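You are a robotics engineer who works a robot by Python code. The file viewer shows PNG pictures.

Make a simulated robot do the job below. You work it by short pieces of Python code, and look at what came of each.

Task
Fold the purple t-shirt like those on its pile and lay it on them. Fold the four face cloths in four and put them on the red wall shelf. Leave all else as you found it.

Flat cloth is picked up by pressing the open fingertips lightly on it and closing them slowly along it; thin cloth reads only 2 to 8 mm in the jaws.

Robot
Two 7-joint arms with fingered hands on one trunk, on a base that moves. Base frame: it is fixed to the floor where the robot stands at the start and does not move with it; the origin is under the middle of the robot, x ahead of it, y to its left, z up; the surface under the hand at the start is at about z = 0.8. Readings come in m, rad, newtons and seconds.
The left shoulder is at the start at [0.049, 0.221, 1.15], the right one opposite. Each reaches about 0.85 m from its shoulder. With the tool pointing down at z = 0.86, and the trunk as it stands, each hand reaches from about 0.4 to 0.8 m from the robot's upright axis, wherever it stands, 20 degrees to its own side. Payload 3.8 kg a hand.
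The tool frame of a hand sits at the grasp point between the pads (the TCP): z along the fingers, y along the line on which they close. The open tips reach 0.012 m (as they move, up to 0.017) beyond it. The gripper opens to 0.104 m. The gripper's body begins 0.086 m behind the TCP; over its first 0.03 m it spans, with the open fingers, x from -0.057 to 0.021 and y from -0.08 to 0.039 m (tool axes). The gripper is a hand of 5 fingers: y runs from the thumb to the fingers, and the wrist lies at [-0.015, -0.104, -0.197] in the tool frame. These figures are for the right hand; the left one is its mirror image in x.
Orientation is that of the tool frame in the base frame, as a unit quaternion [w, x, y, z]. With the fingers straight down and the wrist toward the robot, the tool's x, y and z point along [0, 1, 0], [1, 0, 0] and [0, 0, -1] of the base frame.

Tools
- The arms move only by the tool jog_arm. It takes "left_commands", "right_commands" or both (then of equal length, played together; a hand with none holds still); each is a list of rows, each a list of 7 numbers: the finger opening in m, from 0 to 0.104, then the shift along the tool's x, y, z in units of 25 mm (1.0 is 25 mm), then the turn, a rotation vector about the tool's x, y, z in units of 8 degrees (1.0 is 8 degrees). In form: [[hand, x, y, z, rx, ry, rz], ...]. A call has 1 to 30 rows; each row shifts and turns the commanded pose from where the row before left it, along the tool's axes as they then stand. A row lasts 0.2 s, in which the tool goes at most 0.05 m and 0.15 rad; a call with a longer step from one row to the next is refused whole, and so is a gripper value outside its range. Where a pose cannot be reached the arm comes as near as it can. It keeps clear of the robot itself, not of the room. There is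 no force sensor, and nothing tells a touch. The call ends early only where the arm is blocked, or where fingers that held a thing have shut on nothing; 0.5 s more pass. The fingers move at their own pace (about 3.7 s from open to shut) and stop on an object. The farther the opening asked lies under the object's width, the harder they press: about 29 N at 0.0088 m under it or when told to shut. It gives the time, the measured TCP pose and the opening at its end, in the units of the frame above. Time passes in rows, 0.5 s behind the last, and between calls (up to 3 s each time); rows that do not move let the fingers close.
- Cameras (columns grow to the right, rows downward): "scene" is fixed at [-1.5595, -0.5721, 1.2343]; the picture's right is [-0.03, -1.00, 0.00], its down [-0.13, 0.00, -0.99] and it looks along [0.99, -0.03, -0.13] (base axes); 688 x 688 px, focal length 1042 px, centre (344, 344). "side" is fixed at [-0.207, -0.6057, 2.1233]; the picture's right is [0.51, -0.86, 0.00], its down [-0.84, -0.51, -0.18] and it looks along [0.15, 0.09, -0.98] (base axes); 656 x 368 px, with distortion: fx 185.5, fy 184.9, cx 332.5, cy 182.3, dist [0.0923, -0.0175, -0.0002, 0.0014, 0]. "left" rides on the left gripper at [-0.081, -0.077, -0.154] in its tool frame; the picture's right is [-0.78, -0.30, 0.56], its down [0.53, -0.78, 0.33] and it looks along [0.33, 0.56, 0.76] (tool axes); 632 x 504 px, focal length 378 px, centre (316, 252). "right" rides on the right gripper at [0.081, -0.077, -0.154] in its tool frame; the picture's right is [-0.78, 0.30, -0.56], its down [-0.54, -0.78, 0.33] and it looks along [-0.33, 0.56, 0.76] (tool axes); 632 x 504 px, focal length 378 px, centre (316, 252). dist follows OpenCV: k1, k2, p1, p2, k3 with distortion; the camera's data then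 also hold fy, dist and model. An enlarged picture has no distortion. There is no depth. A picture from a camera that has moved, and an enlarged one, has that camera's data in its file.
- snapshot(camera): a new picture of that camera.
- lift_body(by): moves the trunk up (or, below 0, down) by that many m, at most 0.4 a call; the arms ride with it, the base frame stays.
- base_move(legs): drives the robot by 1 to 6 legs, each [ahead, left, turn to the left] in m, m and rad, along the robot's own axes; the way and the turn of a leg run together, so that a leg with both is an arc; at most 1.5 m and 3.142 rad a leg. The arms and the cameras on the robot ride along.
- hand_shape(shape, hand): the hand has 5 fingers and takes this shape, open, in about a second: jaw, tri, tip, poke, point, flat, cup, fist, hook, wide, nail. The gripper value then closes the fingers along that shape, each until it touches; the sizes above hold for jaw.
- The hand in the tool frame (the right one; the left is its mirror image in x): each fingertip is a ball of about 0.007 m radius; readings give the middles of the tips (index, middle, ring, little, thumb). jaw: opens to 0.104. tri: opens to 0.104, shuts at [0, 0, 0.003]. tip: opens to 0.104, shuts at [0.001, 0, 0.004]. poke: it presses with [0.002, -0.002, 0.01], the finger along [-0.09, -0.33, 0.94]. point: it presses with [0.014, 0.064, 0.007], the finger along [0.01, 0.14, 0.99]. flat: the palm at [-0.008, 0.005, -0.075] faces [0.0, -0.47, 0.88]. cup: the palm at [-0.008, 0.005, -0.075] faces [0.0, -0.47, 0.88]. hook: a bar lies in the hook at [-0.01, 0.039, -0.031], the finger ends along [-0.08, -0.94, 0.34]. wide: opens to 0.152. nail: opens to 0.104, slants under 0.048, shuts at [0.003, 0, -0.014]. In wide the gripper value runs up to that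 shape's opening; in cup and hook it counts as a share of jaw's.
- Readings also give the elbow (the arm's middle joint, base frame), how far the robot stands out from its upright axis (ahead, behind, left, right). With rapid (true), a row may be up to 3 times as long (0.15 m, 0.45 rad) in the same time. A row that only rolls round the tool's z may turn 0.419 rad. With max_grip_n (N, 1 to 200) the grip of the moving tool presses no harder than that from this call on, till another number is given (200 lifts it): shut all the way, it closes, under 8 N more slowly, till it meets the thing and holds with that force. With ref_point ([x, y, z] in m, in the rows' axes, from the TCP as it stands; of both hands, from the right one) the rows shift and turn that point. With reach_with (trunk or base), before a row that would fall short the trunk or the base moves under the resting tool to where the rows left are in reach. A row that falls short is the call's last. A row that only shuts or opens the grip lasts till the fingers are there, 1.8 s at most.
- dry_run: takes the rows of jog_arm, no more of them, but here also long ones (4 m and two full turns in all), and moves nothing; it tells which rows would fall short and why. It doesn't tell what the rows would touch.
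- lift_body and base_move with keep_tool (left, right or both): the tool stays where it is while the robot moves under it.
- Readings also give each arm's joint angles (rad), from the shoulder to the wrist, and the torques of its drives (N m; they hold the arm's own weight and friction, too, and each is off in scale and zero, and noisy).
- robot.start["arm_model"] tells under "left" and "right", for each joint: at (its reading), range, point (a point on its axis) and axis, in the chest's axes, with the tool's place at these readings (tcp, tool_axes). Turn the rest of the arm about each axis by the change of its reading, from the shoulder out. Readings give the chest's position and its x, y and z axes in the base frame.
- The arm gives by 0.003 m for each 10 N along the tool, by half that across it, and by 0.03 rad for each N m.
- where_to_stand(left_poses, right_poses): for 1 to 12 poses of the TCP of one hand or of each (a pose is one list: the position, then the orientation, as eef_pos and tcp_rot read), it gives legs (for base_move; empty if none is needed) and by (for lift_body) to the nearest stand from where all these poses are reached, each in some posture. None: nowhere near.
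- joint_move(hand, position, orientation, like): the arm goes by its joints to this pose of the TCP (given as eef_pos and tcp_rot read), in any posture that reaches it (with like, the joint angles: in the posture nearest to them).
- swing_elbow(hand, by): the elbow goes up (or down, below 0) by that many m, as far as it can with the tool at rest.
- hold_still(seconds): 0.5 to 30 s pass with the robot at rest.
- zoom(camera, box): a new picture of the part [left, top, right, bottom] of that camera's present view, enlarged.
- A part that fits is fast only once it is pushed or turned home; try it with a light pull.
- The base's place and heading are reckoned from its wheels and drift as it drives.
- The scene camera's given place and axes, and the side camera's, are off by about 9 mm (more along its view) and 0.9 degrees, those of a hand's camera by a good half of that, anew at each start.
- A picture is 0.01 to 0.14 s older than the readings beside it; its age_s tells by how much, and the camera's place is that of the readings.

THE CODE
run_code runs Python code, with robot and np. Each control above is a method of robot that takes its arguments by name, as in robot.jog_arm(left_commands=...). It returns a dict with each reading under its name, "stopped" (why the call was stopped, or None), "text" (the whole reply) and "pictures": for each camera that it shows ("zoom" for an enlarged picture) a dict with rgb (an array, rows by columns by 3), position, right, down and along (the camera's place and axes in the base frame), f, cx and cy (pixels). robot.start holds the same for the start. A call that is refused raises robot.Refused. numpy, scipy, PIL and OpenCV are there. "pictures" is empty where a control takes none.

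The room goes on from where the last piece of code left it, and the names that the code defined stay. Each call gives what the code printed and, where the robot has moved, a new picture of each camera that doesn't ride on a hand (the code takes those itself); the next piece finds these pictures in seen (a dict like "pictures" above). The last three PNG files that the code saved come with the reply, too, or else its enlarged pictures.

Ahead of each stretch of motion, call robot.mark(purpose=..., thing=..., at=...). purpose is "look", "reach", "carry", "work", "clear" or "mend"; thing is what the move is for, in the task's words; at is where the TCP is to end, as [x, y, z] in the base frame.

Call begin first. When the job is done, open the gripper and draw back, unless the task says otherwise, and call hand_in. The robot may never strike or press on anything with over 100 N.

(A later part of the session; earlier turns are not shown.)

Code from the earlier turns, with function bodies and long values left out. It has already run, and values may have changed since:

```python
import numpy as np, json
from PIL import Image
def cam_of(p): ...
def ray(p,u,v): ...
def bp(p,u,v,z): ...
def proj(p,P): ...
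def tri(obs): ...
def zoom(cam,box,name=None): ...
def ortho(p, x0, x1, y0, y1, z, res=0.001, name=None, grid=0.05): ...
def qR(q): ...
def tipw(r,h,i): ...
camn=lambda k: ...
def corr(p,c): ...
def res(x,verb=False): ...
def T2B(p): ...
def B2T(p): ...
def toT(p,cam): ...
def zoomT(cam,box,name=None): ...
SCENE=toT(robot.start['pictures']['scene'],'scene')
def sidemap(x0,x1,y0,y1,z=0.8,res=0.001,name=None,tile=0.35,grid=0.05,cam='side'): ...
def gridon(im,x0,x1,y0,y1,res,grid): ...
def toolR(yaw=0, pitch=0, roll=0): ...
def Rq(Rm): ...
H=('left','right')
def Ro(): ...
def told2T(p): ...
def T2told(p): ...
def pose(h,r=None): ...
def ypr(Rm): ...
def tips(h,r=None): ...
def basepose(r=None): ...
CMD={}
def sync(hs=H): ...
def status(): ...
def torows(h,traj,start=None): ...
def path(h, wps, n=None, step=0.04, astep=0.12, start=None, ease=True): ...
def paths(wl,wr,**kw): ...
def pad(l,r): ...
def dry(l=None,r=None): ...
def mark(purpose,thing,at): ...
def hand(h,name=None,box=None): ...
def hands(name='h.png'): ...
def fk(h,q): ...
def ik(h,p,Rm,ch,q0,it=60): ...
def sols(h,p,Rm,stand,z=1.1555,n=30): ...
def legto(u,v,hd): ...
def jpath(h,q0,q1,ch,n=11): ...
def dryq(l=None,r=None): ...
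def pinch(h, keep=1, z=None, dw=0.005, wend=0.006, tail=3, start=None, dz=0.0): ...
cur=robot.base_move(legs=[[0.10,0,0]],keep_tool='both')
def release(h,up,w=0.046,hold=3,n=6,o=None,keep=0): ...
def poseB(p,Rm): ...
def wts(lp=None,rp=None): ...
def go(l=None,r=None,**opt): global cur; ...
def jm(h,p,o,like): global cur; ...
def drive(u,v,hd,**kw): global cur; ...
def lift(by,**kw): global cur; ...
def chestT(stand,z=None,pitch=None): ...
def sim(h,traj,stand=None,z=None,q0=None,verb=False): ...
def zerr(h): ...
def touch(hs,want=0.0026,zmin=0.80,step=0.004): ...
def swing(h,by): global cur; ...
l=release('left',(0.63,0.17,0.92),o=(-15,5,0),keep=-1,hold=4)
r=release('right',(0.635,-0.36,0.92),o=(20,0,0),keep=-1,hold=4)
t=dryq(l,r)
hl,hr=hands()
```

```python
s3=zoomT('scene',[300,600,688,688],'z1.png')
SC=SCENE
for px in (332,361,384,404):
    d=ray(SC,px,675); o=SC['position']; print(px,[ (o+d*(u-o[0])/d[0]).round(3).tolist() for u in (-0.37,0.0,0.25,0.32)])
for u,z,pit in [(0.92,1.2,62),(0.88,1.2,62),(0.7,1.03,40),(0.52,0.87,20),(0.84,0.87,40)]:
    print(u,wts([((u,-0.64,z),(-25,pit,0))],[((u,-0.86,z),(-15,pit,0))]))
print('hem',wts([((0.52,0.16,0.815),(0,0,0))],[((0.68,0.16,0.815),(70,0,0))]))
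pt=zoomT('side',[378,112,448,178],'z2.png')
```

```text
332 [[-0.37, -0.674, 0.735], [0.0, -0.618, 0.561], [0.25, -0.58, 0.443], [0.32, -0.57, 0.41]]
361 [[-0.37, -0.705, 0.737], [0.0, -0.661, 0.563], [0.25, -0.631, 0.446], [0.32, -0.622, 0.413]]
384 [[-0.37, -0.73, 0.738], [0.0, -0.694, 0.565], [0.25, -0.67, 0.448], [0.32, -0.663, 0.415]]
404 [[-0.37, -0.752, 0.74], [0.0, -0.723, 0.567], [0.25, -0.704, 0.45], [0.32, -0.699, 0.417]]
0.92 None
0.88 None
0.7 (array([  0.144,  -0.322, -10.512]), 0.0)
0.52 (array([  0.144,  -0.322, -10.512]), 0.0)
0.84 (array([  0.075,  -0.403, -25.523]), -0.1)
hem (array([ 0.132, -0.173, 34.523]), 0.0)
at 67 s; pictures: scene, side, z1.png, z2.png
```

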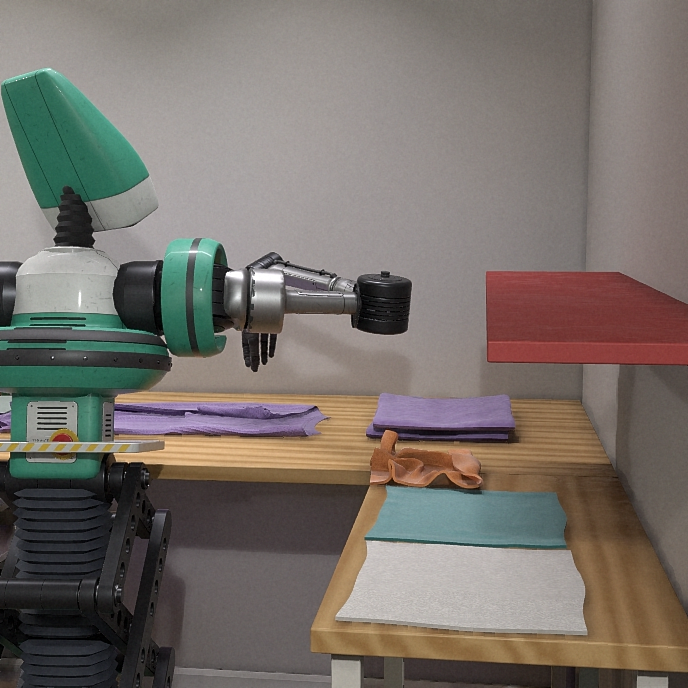

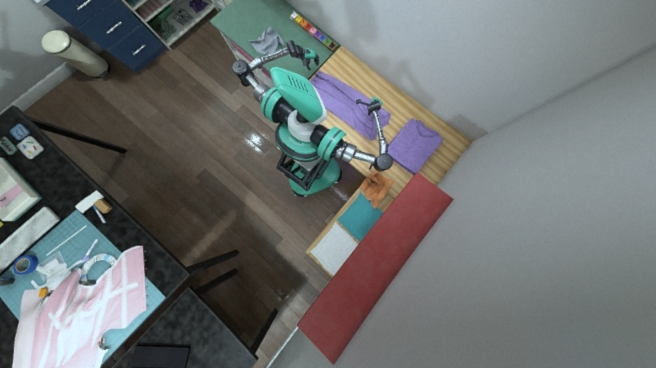

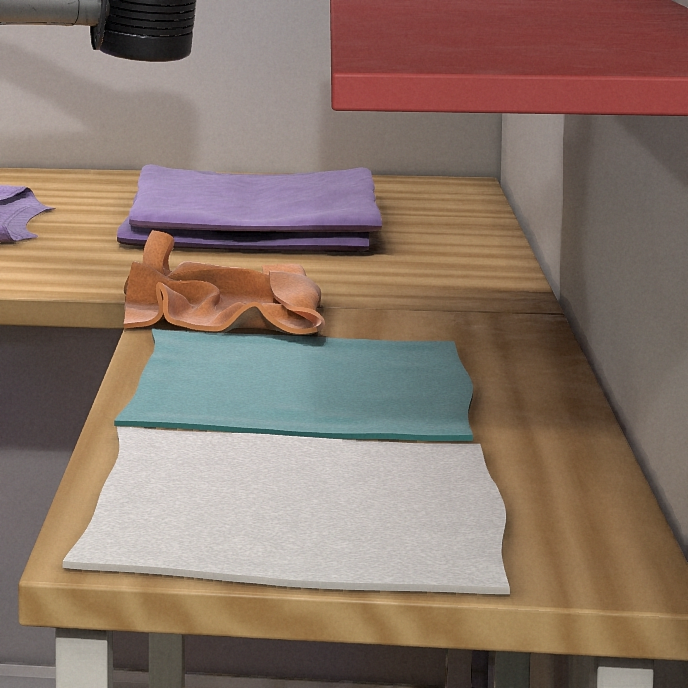

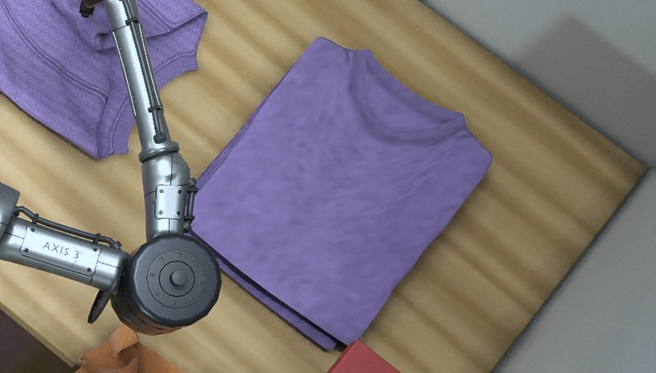

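```python
ortho(hl,0.45,0.85,-0.1,0.25,0.81,res=0.0006,name='o1.png',grid=0.02)
def wrist(h,p,Rm): return np.array(p)+Rm@np.array([0.015 if h=='left' else -0.015,-0.104,-0.197])
def shoulder(h,st,z=None):
    c=chestT(st,z); return c[0]+c[1]@np.array([0.0397,0.2212 if h=='left' else -0.2212,0])
key={'left':[((0.525,0.15,0.82),(-45,0,0)),((0.53,-0.14,1.08),(-55,15,0)),((0.535,-0.47,0.85),(-65,25,0)),((0.535,-0.165,0.82),(55,0,0))],
     'right':[((0.675,0.155,0.82),(65,0,0)),((0.71,-0.14,1.08),(65,0,0)),((0.745,-0.47,0.85),(60,0,0)),((0.745,-0.165,0.82),(80,0,0))]}
out=[]
for u in (0.04,0.07,0.10,0.13):
  for v in (-0.17,-0.2,-0.23,-0.26,-0.29):
    for hd in (15,20,25,30,35,40):
        ds=[np.linalg.norm(wrist(h,p,toolR(*o))-shoulder(h,(u,v,hd))) for h in H for p,o in key[h]]
        out.append((min(0.60-max(ds),min(ds)-0.28),u,v,hd,np.round(ds,2)))
out.sort(key=lambda a:-a[0])
for o in out[:6]: print(o)
```

```text
(np.float64(0.06826339511883617), 0.13, -0.23, 40, array([0.5 , 0.44, 0.53, 0.49, 0.53, 0.42, 0.44, 0.44]))
(np.float64(0.0621524565757704), 0.13, -0.2, 35, array([0.47, 0.43, 0.54, 0.49, 0.53, 0.42, 0.46, 0.44]))
(np.float64(0.056901842153470605), 0.13, -0.17, 25, array([0.41, 0.39, 0.53, 0.48, 0.54, 0.45, 0.48, 0.47]))
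(np.float64(0.05441932380474401), 0.13, -0.17, 30, array([0.43, 0.41, 0.55, 0.49, 0.52, 0.43, 0.48, 0.46]))
(np.float64(0.054400057716924355), 0.13, -0.2, 30, array([0.45, 0.41, 0.53, 0.48, 0.55, 0.44, 0.46, 0.46]))
(np.float64(0.05164559212084319), 0.13, -0.2, 40, array([0.49, 0.44, 0.55, 0.5 , 0.51, 0.41, 0.46, 0.43]))
at 67 s; pictures: o1.png
```

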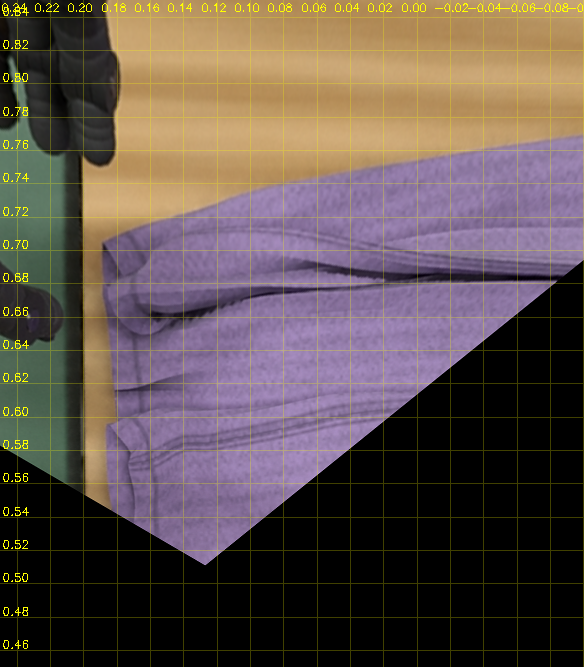

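```python
mark('reach','purple t-shirt',(0.525,0.15,0.82))
drive(0.105,-0.215,30); status()
wl=[((0.47,0.215,0.895),(-20,2,0),0.056),((0.52,0.15,0.852),(-40,0,0),0.056)]
wr=[((0.685,0.03,0.91),(58,0,0),0.056),((0.685,0.15,0.862),(65,0,0),0.056)]
l,r=paths(wl,wr); t=dryq(l,r); print(t)
lf=path('left',[((0.52,0.15,0.82),None,None),((0.525,0.0,0.965),(-48,8,0),None),((0.528,-0.14,1.07),(-55,15,0),None),((0.53,-0.3,0.98),(-60,20,0),None),((0.535,-0.47,0.85),(-65,25,0),None)],start=list(l[-1]),n=20)
rf=path('right',[((0.685,0.15,0.82),None,None),((0.70,0.0,0.965),None,None),((0.72,-0.14,1.07),None,None),((0.735,-0.3,0.98),None,None),((0.745,-0.47,0.85),(60,0,0),None)],start=list(r[-1]),n=20)
t2=dryq(l[1::2]+lf,r[1::2]+rf); print(t2)
if 'every' in t:
    go(l,r); status(); hl,hr=hands()
```

```text
t 68.5 stopped None base [ 0.107 -0.212 29.824] chest [ 0.134 -0.199  1.103]  travel [-0.178, 0.278]
left [0.4143 0.3045 0.9195] [10.   5.1 -0.1] w 0.0462 err [0. 0. 0.] elbow [-0.04  0.29  1.08] q [ 1.15  1.46 -0.88  2.07  1.35 -0.95  0.3 ] tq [9.23, 5.04, 8.3, -0.58, -0.14, 0.7, -0.05]
right [ 0.6424 -0.1734  0.9195] [44.7  0.1  0.1] w 0.0465 err [0. 0. 0.] elbow [ 0.49 -0.57  1.08] q [ 1.42  1.36 -1.13  2.25  1.19 -1.17  0.67] tq [9.01, 3.21, 8.22, -0.36, -0.37, 0.65, -0.04]
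every row is in reach
left hand would fall short: row 26 (row 26: joint 2 at its end (1 is at the shoulder); short by 0.011 m and 0.0 rad; no clear posture reaches the last pose from here; it 
t 71.5 stopped None base [ 0.106 -0.212 29.824] chest [ 0.134 -0.2    1.102]  travel [-0.178, 0.278]
left [0.5199 0.1497 0.8517] [-39.9  -0.1   0.3] w 0.0552 err [-0.1 -0.3 -0.3] elbow [0.13 0.28 1.  ] q [ 1.24  0.83 -1.02  1.73  1.52 -1.18 -0.48] tq [13.11, 2.01, 8.08, 2.3, 0.31, 0.77, -0.03]
right [0.684  0.1493 0.8617] [65.1 -0.   0.1] w 0.0555 err [-1.  -0.7 -0.3] elbow [ 0.54 -0.26  1.03] q [ 1.53  0.21 -1.25  1.06  1.11 -1.04  0.2 ] tq [18.16, -0.21, 7.22, 2.59, -0.18, 0.86, 0.0]
at 72 s; pictures: scene, side, h.png
```

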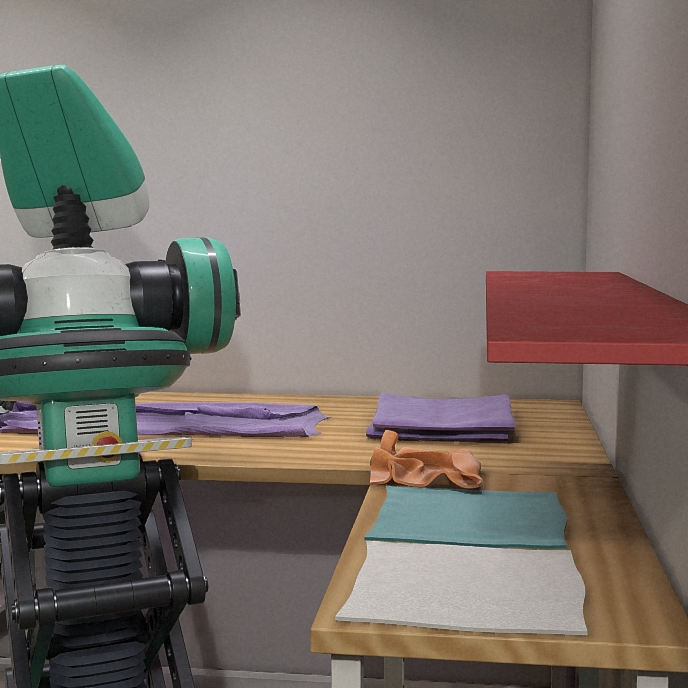

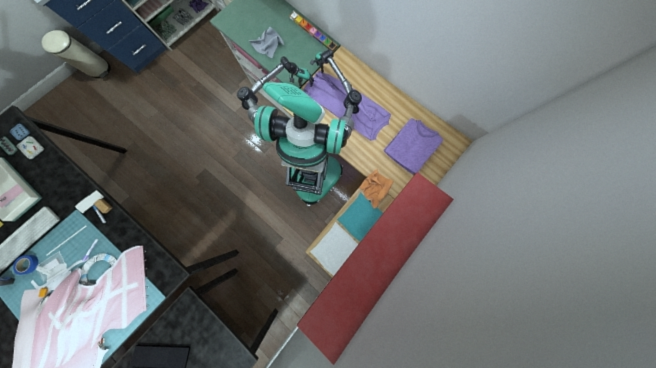

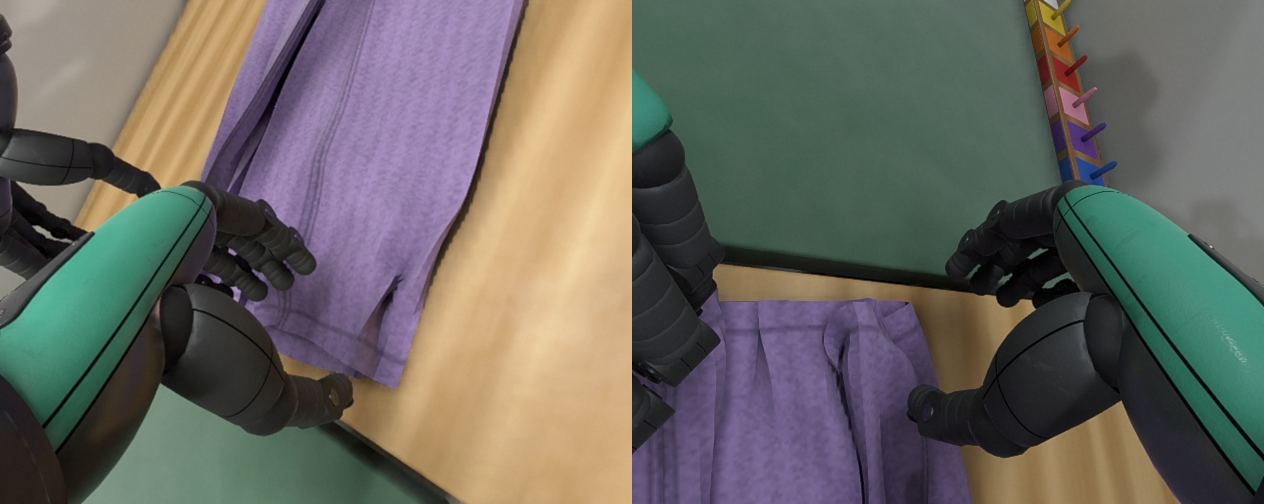

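```python
a=ortho(hl,0.44,0.76,0.02,0.24,0.808,res=0.0005,grid=0.02); b=ortho(hr,0.44,0.76,0.02,0.24,0.806,res=0.0005,grid=0.02)
Image.fromarray(np.hstack([a,b])).save('o1.png')
print(bp(hl,399,387,0.806).round(3),bp(hr,910-632,302,0.803).round(3),bp(hr,100,263,0.797).round(3),bp(hl,420,480,0.8).round(3))
print(tips('left').round(3),tips('right').round(3))
for oe in [(-65,25,0),(-75,30,0),(-85,30,0),(-60,10,0),(-85,15,0),(-70,20,-20)]:
    lf=path('left',[((0.52,0.15,0.82),None,None),((0.525,0.0,0.965),(-48,8,0),None),((0.528,-0.14,1.07),(-55,15,0),None),((0.53,-0.3,0.98),oe,None),((0.535,-0.47,0.85),oe,None)],n=20)
    print(oe,dryq(lf,rf))
```

```text
[0.488 0.165 0.806] [0.7   0.179 0.803] [0.593 0.193 0.797] [0.464 0.2   0.8  ]
[[0.544 0.123 0.848]
 [0.553 0.135 0.847]
 [0.565 0.147 0.852]
 [0.576 0.157 0.864]
 [0.493 0.173 0.849]] [[0.693 0.183 0.858]
 [0.709 0.176 0.857]
 [0.724 0.169 0.861]
 [0.739 0.165 0.873]
 [0.669 0.118 0.859]]
(-65, 25, 0) left hand would fall short: row 20 (row 20: joint 2 at its end (1 is at the shoulder); short by 0.01 m and 0.0 rad; no clear posture reaches the last pose from here; it d
(-75, 30, 0) left hand would fall short: row 20 (row 20: joint 2 at its end (1 is at the shoulder); short by 0.005 m and 0.0 rad; no clear posture reaches the last pose from here; it 
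(-85, 30, 0) left hand would fall short: row 19, 20 (row 19: joint 2 at its end (1 is at the shoulder); short by 0.005 m and 0.0 rad; no clear posture reaches the last pose from here;
(-60, 10, 0) left hand would fall short: row 18, 19, 20 (row 18: joint 2 at its end (1 is at the shoulder); short by 0.019 m and 0.0 rad; no clear posture reaches the last pose from h
(-85, 15, 0) left hand would fall short: row 18, 19, 20 (row 18: joint 2 at its end (1 is at the shoulder); short by 0.025 m and 0.0 rad; no clear posture reaches the last pose from h
(-70, 20, -20) left hand would fall short: row 19, 20 (row 19: joint 2 at its end (1 is at the shoulder); short by 0.025 m and 0.0 rad; no clear posture reaches the last pose from here;
at 72 s; pictures: scene, side, o1.png
```

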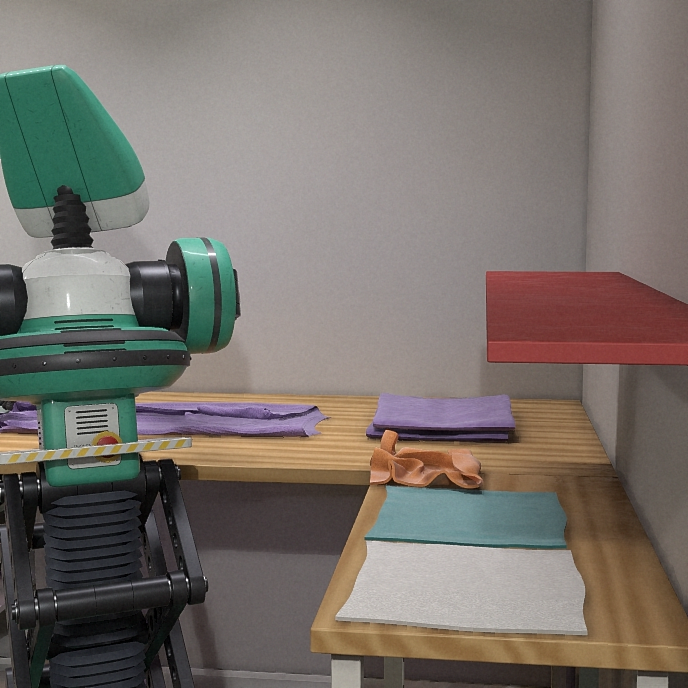

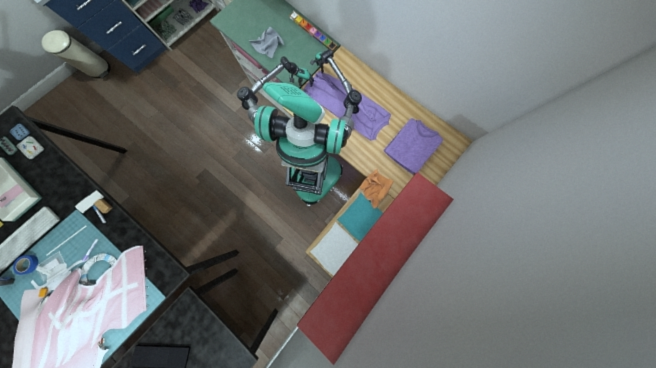

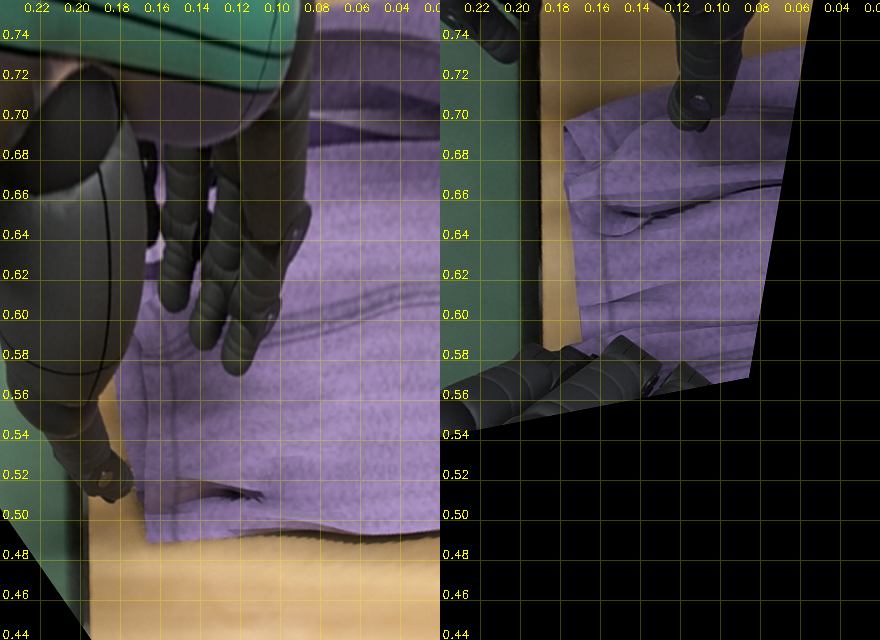

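```python
wl=[((0.5216,0.136,0.832),(-40,0.5,0),None),((0.5216,0.136,0.817),None,None)]
wr=[((0.678,0.133,0.835),(78,0,0),None),((0.678,0.133,0.8135),None,None)]
l,r=path('left',wl,n=5),path('right',wr,n=5)
l2=pinch('left',0.6,start=list(l[-1])); r2=pinch('right',-0.4,start=list(r[-1]))
t=dryq(l+l2,r+r2); print(t)
if 'every' in t:
    go(l,r); print([zerr(h) for h in H]); touch(H)
    l=pinch('left',0.6,z=pose('left')[0][2]-0.0026,dw=0.0045); r=pinch('right',-0.4,z=pose('right')[0][2]-0.0026,dw=0.0045)
    go(l,r); status(); print(cur['left_fingertips'],cur['right_fingertips']); hl,hr=hands()
```

```text
every row is in reach
[np.float64(0.0022000000000000908), np.float64(0.0008000000000000229)]
touch [('left', np.float64(0.8191), np.float64(2.1)), ('right', np.float64(0.8121), np.float64(2.6))]
t 77.2 stopped None base [ 0.106 -0.212 29.824] chest [ 0.133 -0.199  1.102]  travel [-0.178, 0.278]
left [0.532  0.1269 0.8185] [-39.8   0.5  -0.1] w 0.0087 err [-1.   0.6  2. ] elbow [0.14 0.27 0.98] q [ 1.19  0.77 -1.05  1.7   1.46 -1.11 -0.46] tq [12.69, 1.36, 6.51, 1.71, 0.13, 0.31, -0.11]
right [0.6748 0.1228 0.8113] [78.2  0.1 -0.1] w 0.0071 err [-1.1 -0.4  1.8] elbow [ 0.54 -0.29  1.01] q [ 1.43  0.3  -1.24  1.11  1.25 -0.97 -0.12] tq [16.11, 0.47, 6.13, 1.62, -0.15, 0.28, -0.14]
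[[-0.0112, 0.0122, 0.0039], [0.0109, 0.0118, 0.003], [0.028, 0.0089, 0.0015], [0.0429, 0.0096, -0.0126], [-0.0032, -0.0029, 0.0002]] [[0.0041, 0.013, 0.0044], [-0.0112, 0.0133, 0.0037], [-0.0282, 0.0073, -0.0005], [-0.0433, 0.009, -0.0116], [0.0001, -0.0022, -0.0004]]
at 77 s; pictures: scene, side, h.png
```

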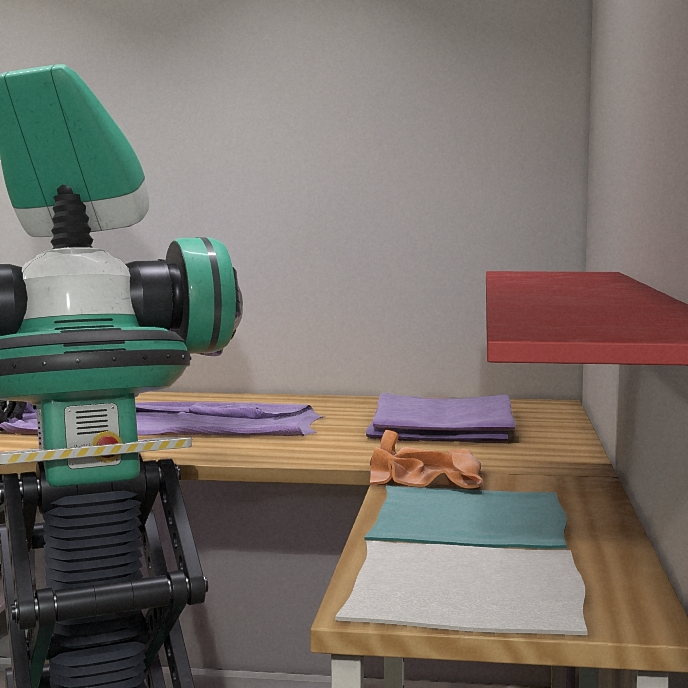

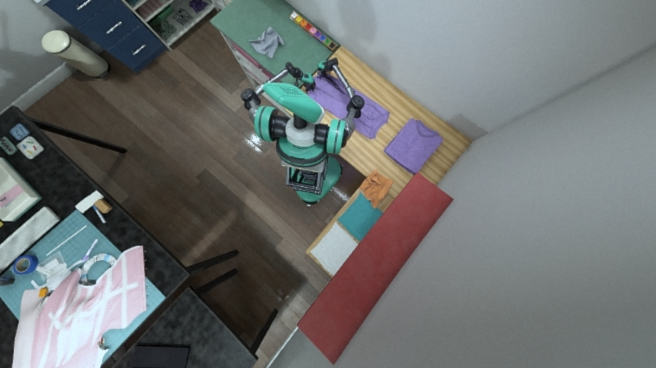

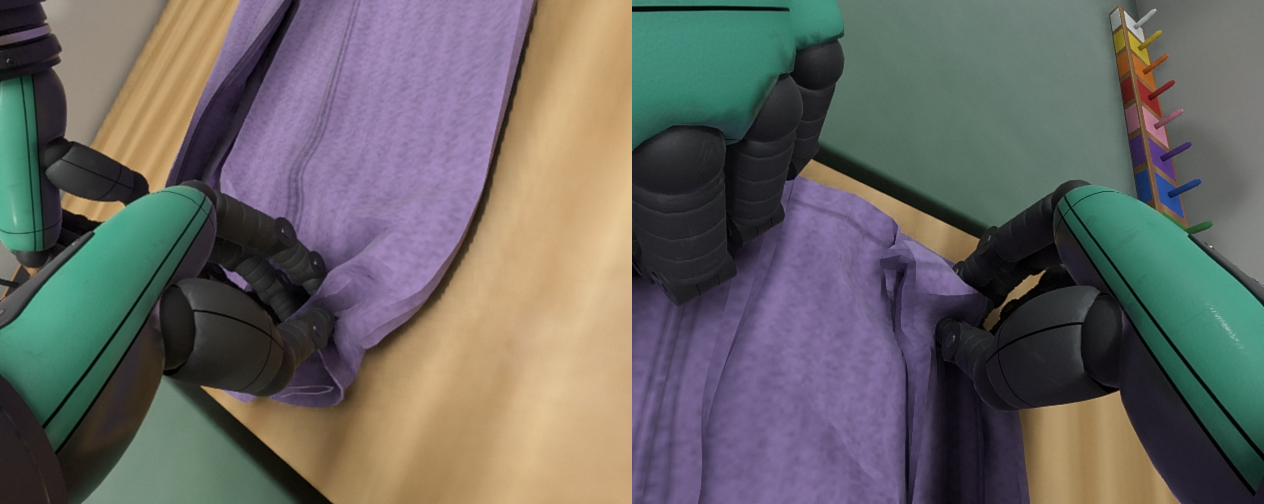

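```python
mark('work','purple t-shirt',(0.72,-0.37,0.85))
wl=[((0.538,0.06,0.885),(-43,4,0),None),((0.546,-0.05,0.985),(-48,10,0),None),((0.55,-0.14,1.035),(-52,15,0),None)]
wr=[((0.688,0.06,0.88),(76,0,0),None),((0.70,-0.05,0.98),(74,0,0),None),((0.705,-0.14,1.03),(72,0,0),None)]
l,r=paths(wl,wr,step=0.035)
l2=path('left',[((0.556,-0.26,0.955),(-58,22,0),None),((0.562,-0.38,0.85),(-65,28,0),None)],start=list(l[-1]),n=10)
r2=path('right',[((0.712,-0.26,0.95),(70,0,0),None),((0.718,-0.38,0.846),(68,0,0),None)],start=list(r[-1]),n=10)
t=dryq(l+l2,r+r2); print(t)
if 'every' in t:
    go(l,r); status(); hl,hr=hands()
    a=zoomT('scene',[0,200,360,500],'z1.png'); b=zoomT('side',[300,55,410,155],'z2.png')
```

```text
every row is in reach
t 80.6 stopped None base [ 0.106 -0.212 29.824] chest [ 0.134 -0.2    1.104]  travel [-0.178, 0.278]
left [ 0.5495 -0.1404  1.0345] [-51.9  14.8  -0. ] w 0.0056 err [-0.5 -0.4 -0.5] elbow [0.27 0.2  1.04] q [ 1.53  0.29 -1.03  1.84  1.42 -1.18  0.03] tq [13.21, -0.91, 7.9, 1.3, -0.01, 1.1, -0.06]
right [ 0.7046 -0.1405  1.0301] [72.1  0.2 -0.2] w 0.0059 err [-0.4 -0.5  0.1] elbow [ 0.54 -0.5   1.08] q [ 1.58  1.06 -0.95  1.73  1.61 -1.39 -0.1 ] tq [12.73, 1.89, 8.65, 0.11, 0.12, 0.72, 0.0]
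at 81 s; pictures: scene, side, h.png, z1.png, z2.png
```

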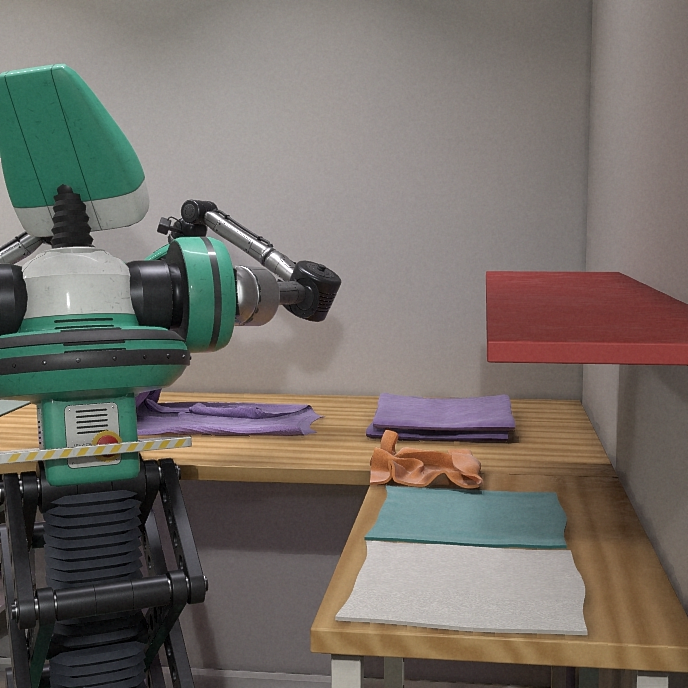

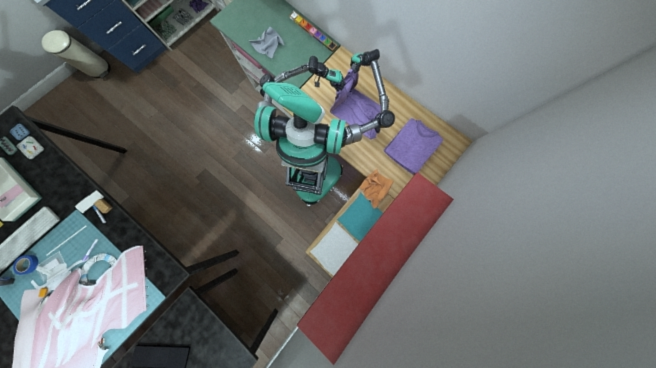

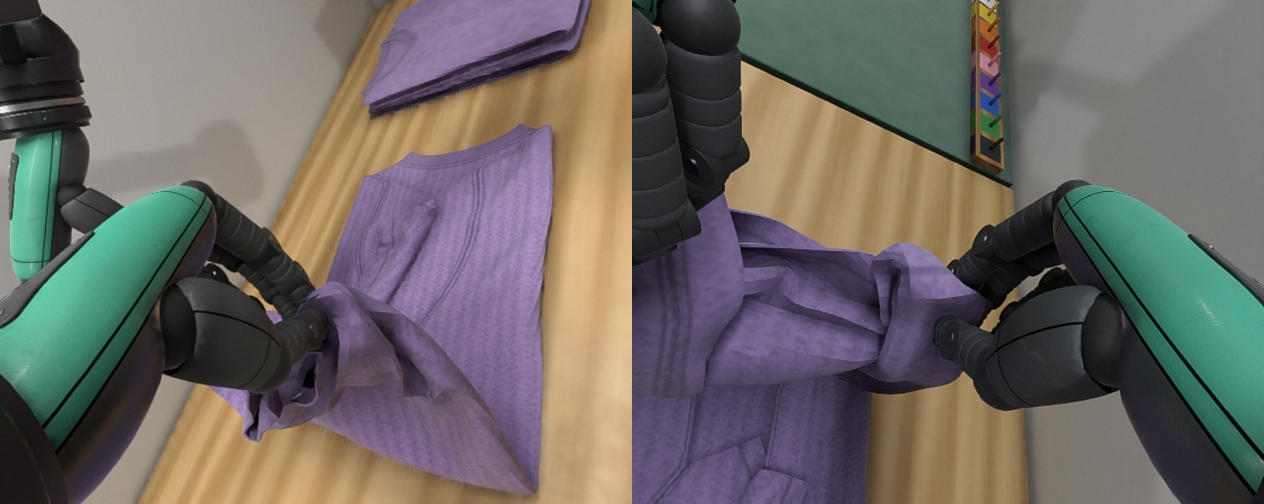

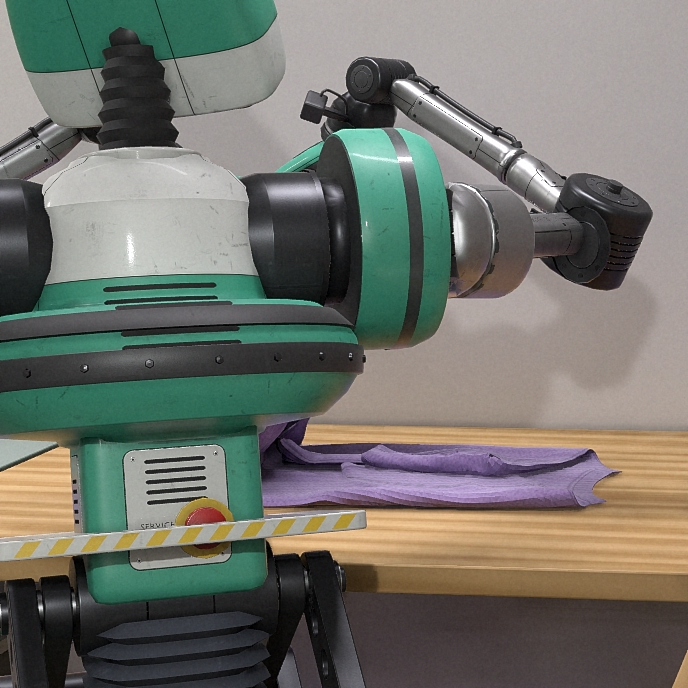

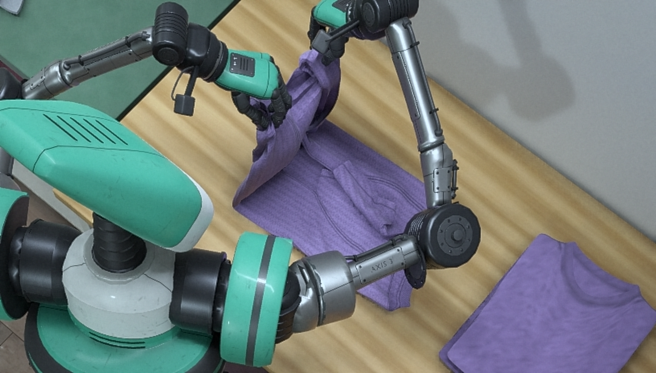

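```python
print('near fold',bp(hl,533,492,0.808).round(3),bp(b,233,205,0.808).round(3),'shoulder near',bp(hl,551,127,0.808).round(3),'far',bp(hl,364,177,0.81).round(3),'collar',bp(hl,523,124,0.803).round(3),bp(hl,410,153,0.803).round(3))
l2=path('left',[((0.548,-0.255,0.955),(-58,22,0),None),((0.55,-0.37,0.85),(-65,28,0),None)],n=11)
r2=path('right',[((0.722,-0.255,0.95),(70,0,0),None),((0.732,-0.37,0.85),(68,0,0),None)],n=11)
t=dryq(l2,r2); print(t)
if 'every' in t:
    go(l2,r2); status(); hl,hr=hands()
    _=sidemap(0.4,0.9,-0.62,0.05,res=0.0008,name='o1.png',tile=0.45,z=0.81)
```

```text
near fold [ 0.506 -0.11   0.808] [ 0.496 -0.106  0.808] shoulder near [ 0.539 -0.49   0.808] far [ 0.806 -0.466  0.81 ] collar [ 0.574 -0.512  0.803] [ 0.736 -0.506  0.803]
every row is in reach
t 84.2 stopped None base [ 0.106 -0.212 29.824] chest [ 0.134 -0.2    1.103]  travel [-0.178, 0.278]
left [ 0.5498 -0.3699  0.8501] [-65.  28.   0.] w 0.0053 err [-0.2  0.1  0.1] elbow [0.32 0.09 0.98] q [ 1.35 -0.12 -1.56  1.52  1.18 -0.47 -0.04] tq [10.57, -4.71, 8.45, 3.26, -0.02, 1.0, -0.01]
right [ 0.7321 -0.3707  0.8505] [68.  -0.1 -0.1] w 0.0053 err [ 0.1 -0.7  0.5] elbow [ 0.42 -0.63  1.11] q [ 1.11  1.7  -1.1   1.75  2.07 -0.87 -0.81] tq [7.14, 7.86, 9.05, -0.9, 0.22, 0.49, -0.03]
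at 85 s; pictures: scene, side, h.png, o1.png
```

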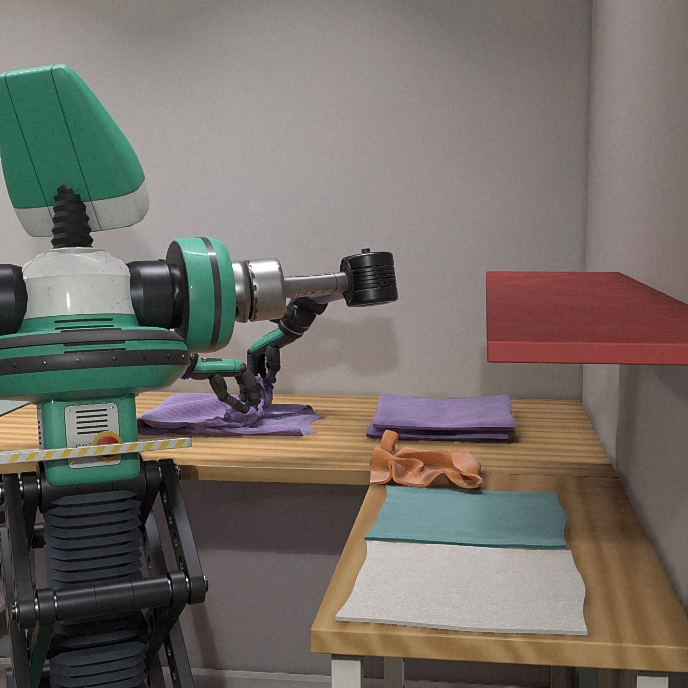

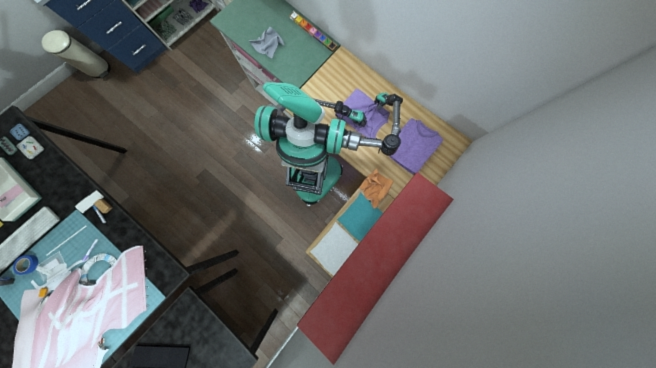

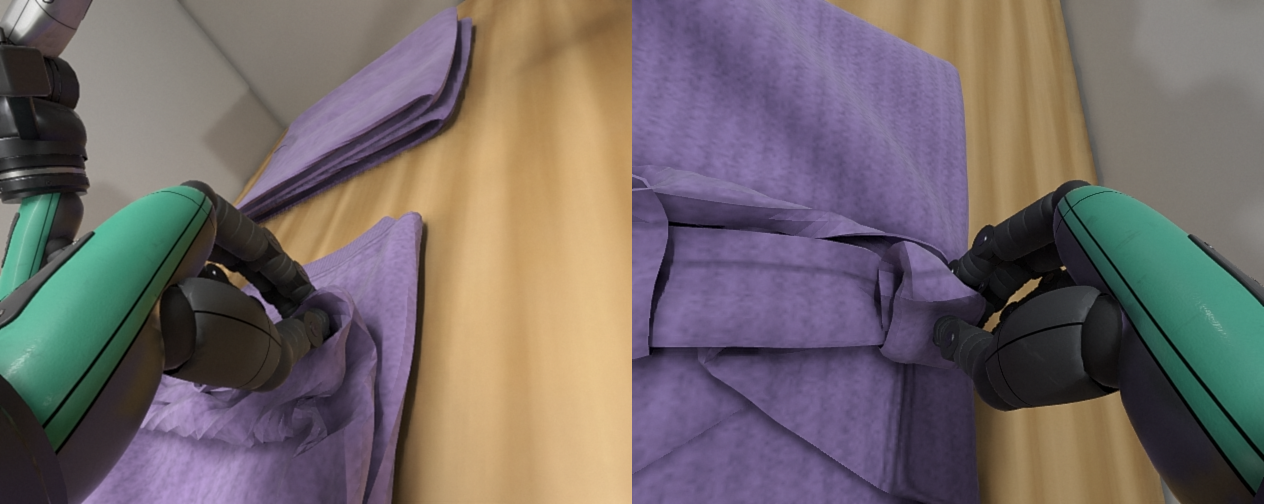

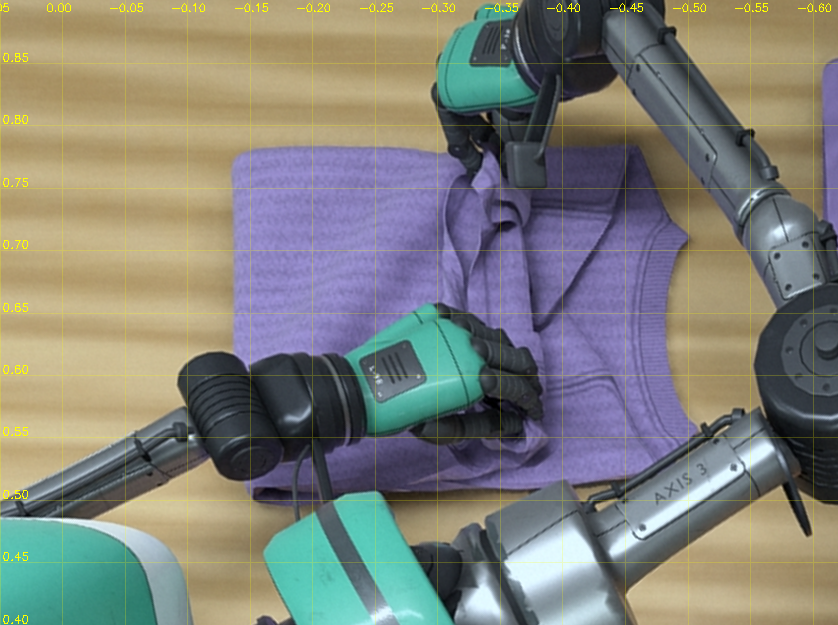

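```python
def relgo(h,wps,w=0.06,hold=4,keep=0,n=None):
    p,Rm,_=CMD[h]; y=Rm[:,1].copy(); y[2]=0; y/=np.linalg.norm(y)
    a=[(p+[0,0,0.002*(i+1)]+keep*y*0.0028*(i+1),Rm,w) for i in range(hold)]
    return a+path(h,[(a[-1][0]+[0,0,0.035],None,w)]+wps,start=list(a[-1]),n=n)
for yl in (70,55,40):
    l=relgo('left',[((0.54,-0.27,0.925),(0,10,0),None),((0.54,-0.165,0.87),(yl,-5,0),None)],n=24)
    r=relgo('right',[((0.75,-0.28,0.925),(78,0,0),None),((0.75,-0.165,0.87),(85,-5,0),None)],n=24)
    l2=path('left',[((0.54,-0.165,0.82),None,None)],start=list(l[-1]),n=2);r2=path('right',[((0.75,-0.165,0.82),None,None)],start=list(r[-1]),n=2)
    print(yl,dryq(l+l2,r+r2)); a=sim('left',l+l2); print(a['Q'][-1].round(2),a['e'],a['PT'][-1,3].round(2))
```

```text
70 every row is in reach
[ 1.85 -0.33 -1.83  1.38  1.32 -1.73  2.41] 4.611305627748928e-05 [0.34 0.04 1.11]
55 every row is in reach
[ 1.8  -0.25 -1.79  1.51  1.16 -1.69  2.21] 3.327418385235988e-05 [0.34 0.06 1.1 ]
40 every row is in reach
[ 1.7  -0.15 -1.72  1.62  0.98 -1.66  1.96] 3.191957117885119e-05 [0.33 0.09 1.07]
at 85 s; pictures: scene, side
```

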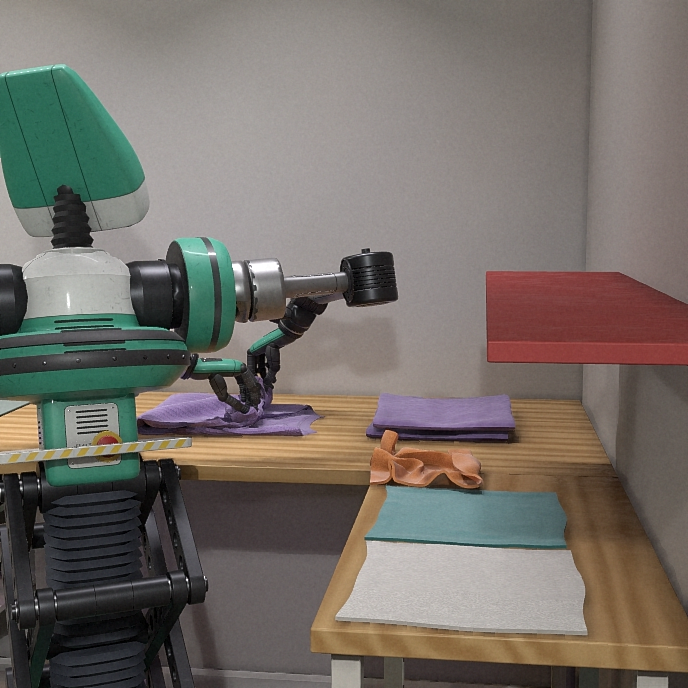

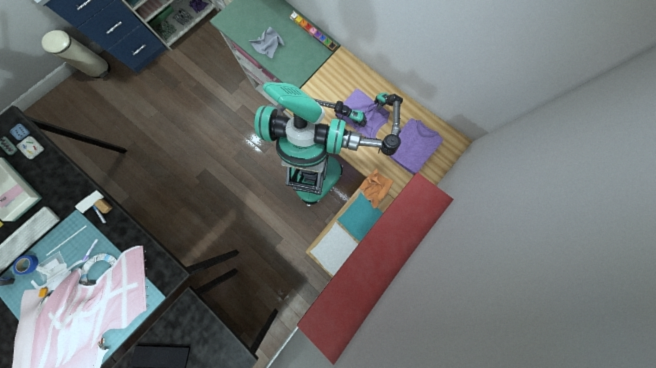

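```python
l=relgo('left',[((0.54,-0.27,0.925),(0,10,0),None),((0.54,-0.17,0.87),(68,-5,0),None)],n=24,w=0.064,keep=1)
r=relgo('right',[((0.75,-0.28,0.925),(78,0,0),None),((0.75,-0.168,0.87),(85,-5,0),None)],n=24,w=0.064)
mark('reach','purple t-shirt',(0.54,-0.17,0.82))
go(l,r); status(); hl,hr=hands()
a=ortho(hl,0.45,0.85,-0.3,-0.05,0.812,res=0.0006,grid=0.02); b=ortho(hr,0.45,0.85,-0.3,-0.05,0.812,res=0.0006,grid=0.02)
c=gridon(sidemap(0.45,0.85,-0.55,-0.05,res=0.0006,z=0.812,tile=0.5),0.45,0.85,-0.55,-0.05,0.0006,0.05)
Image.fromarray(np.hstack([a,b])).save('o1.png'); Image.fromarray(c).save('o2.png')
```

```text
t 91.4 stopped None base [ 0.106 -0.212 29.824] chest [ 0.134 -0.199  1.102]  travel [-0.178, 0.278]
left [ 0.5401 -0.1698  0.8701] [67.9 -4.7  0.1] w 0.0648 err [0.1 0.2 0.1] elbow [0.35 0.05 1.1 ] q [ 1.79 -0.29 -1.63  1.44  1.2  -1.92  2.34] tq [11.32, -0.47, 7.02, -0.5, -0.48, -0.31, -0.04]
right [ 0.7498 -0.1694  0.8699] [84.8 -5.  -0.1] w 0.0648 err [-0.2 -1.4 -0.1] elbow [ 0.54 -0.5   1.04] q [ 1.37  1.04 -1.07  1.51  1.66 -1.23 -0.59] tq [13.99, 3.68, 8.78, 1.23, 0.41, 0.62, -0.06]
at 91 s; pictures: scene, side, h.png, o1.png, o2.png
```

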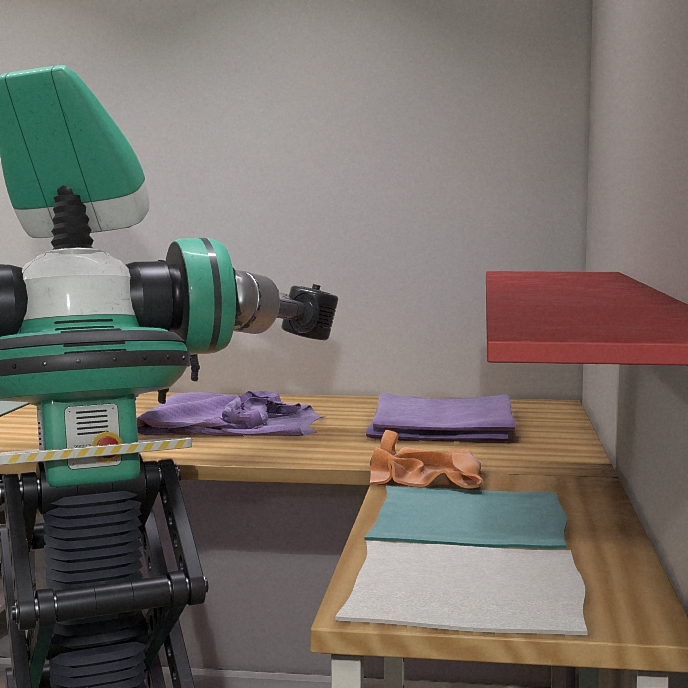

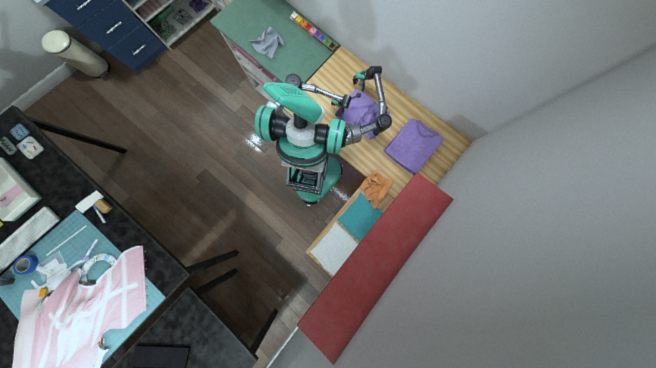

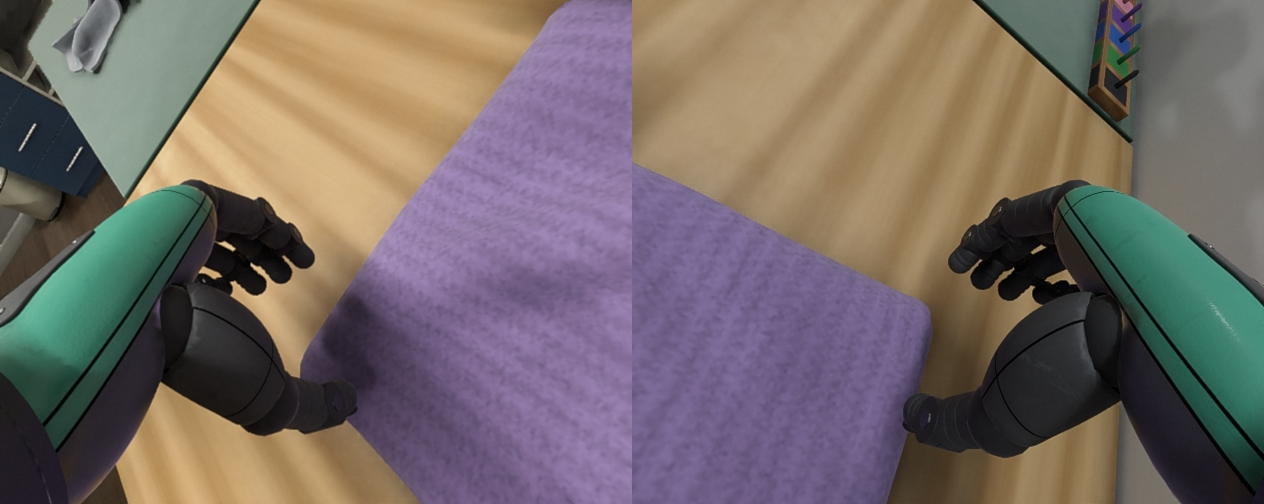

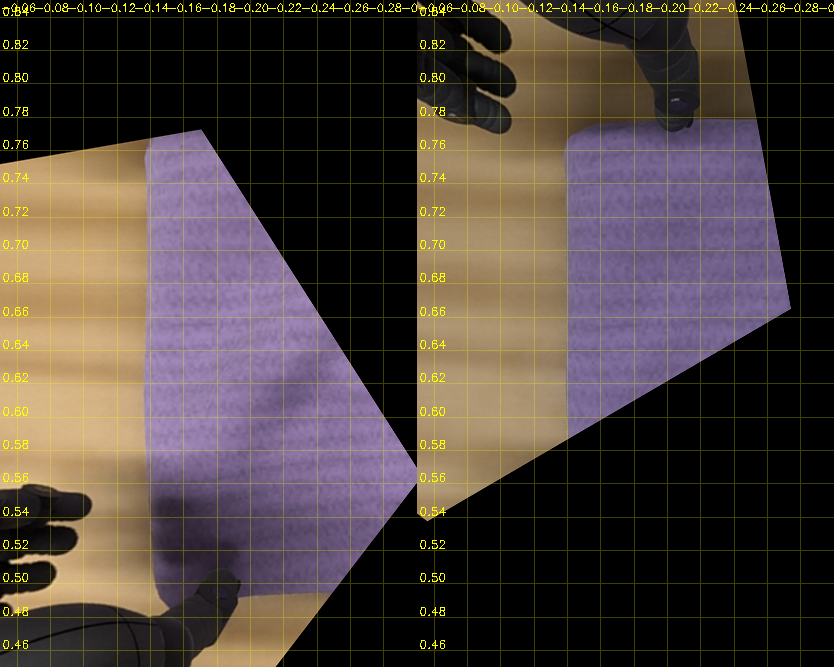

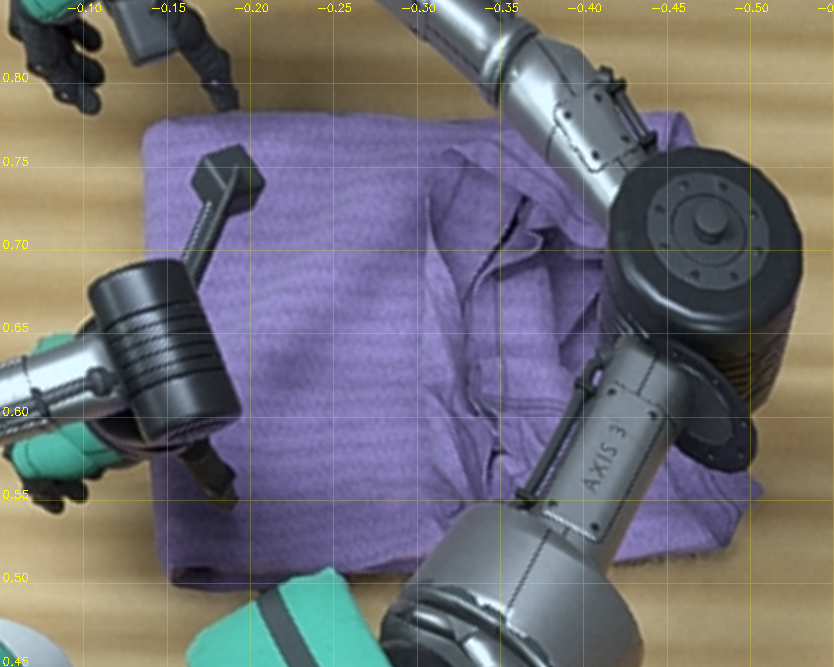

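```python
wl=[((0.536,-0.162,0.84),(68,-3,0),0.05),((0.536,-0.162,0.8175),None,0.05)]
wr=[((0.743,-0.164,0.838),(85,-3,0),0.05),((0.743,-0.164,0.8115),None,0.05)]
l,r=path('left',wl,n=6),path('right',wr,n=6)
t=dryq(l,r); print(t)
if 'every' in t:
    go(l,r); print([zerr(h) for h in H]); touch(H); hl,hr=hands('h0.png')
    l=pinch('left',-0.3,z=pose('left')[0][2]-0.0026,dw=0.0045); r=pinch('right',-0.3,z=pose('right')[0][2]-0.0026,dw=0.0045)
    go(l,r); status(); print(cur['left_fingertips'],cur['right_fingertips']); hl,hr=hands()
```

```text
every row is in reach
[np.float64(0.0010999999999999899), np.float64(0.0026000000000000467)]
touch [('left', np.float64(0.8182), np.float64(2.7)), ('right', np.float64(0.814), np.float64(2.5))]
t 98.0 stopped None base [ 0.106 -0.212 29.824] chest [ 0.133 -0.199  1.103]  travel [-0.178, 0.278]
left [ 0.5326 -0.1678  0.8174] [67.9 -2.8  0.2] w 0.0068 err [-0.9  0.4  1.8] elbow [0.35 0.05 1.06] q [ 1.66 -0.3  -1.7   1.44  1.07 -1.9   2.37] tq [10.38, -1.36, 6.07, 0.19, -0.19, 0.08, 0.02]
right [ 0.7418 -0.1709  0.8138] [84.9 -2.6 -0.2] w 0.009 err [-0.6 -0.3  2.4] elbow [ 0.53 -0.51  1.02] q [ 1.23  1.06 -1.08  1.53  1.67 -1.08 -0.65] tq [11.72, 4.88, 7.09, 0.7, 0.11, 0.26, -0.07]
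[[-0.0057, 0.0131, 0.0053], [0.0112, 0.0102, 0.0032], [0.0278, 0.0064, 0.0006], [0.043, 0.008, -0.0126], [-0.0038, -0.0061, 0.0009]] [[0.0081, 0.0147, 0.0051], [-0.0107, 0.0146, 0.0035], [-0.0278, 0.0084, 0.0005], [-0.0429, 0.01, -0.0118], [0.002, -0.0037, -0.0005]]
at 98 s; pictures: scene, side, h0.png, h.png
```

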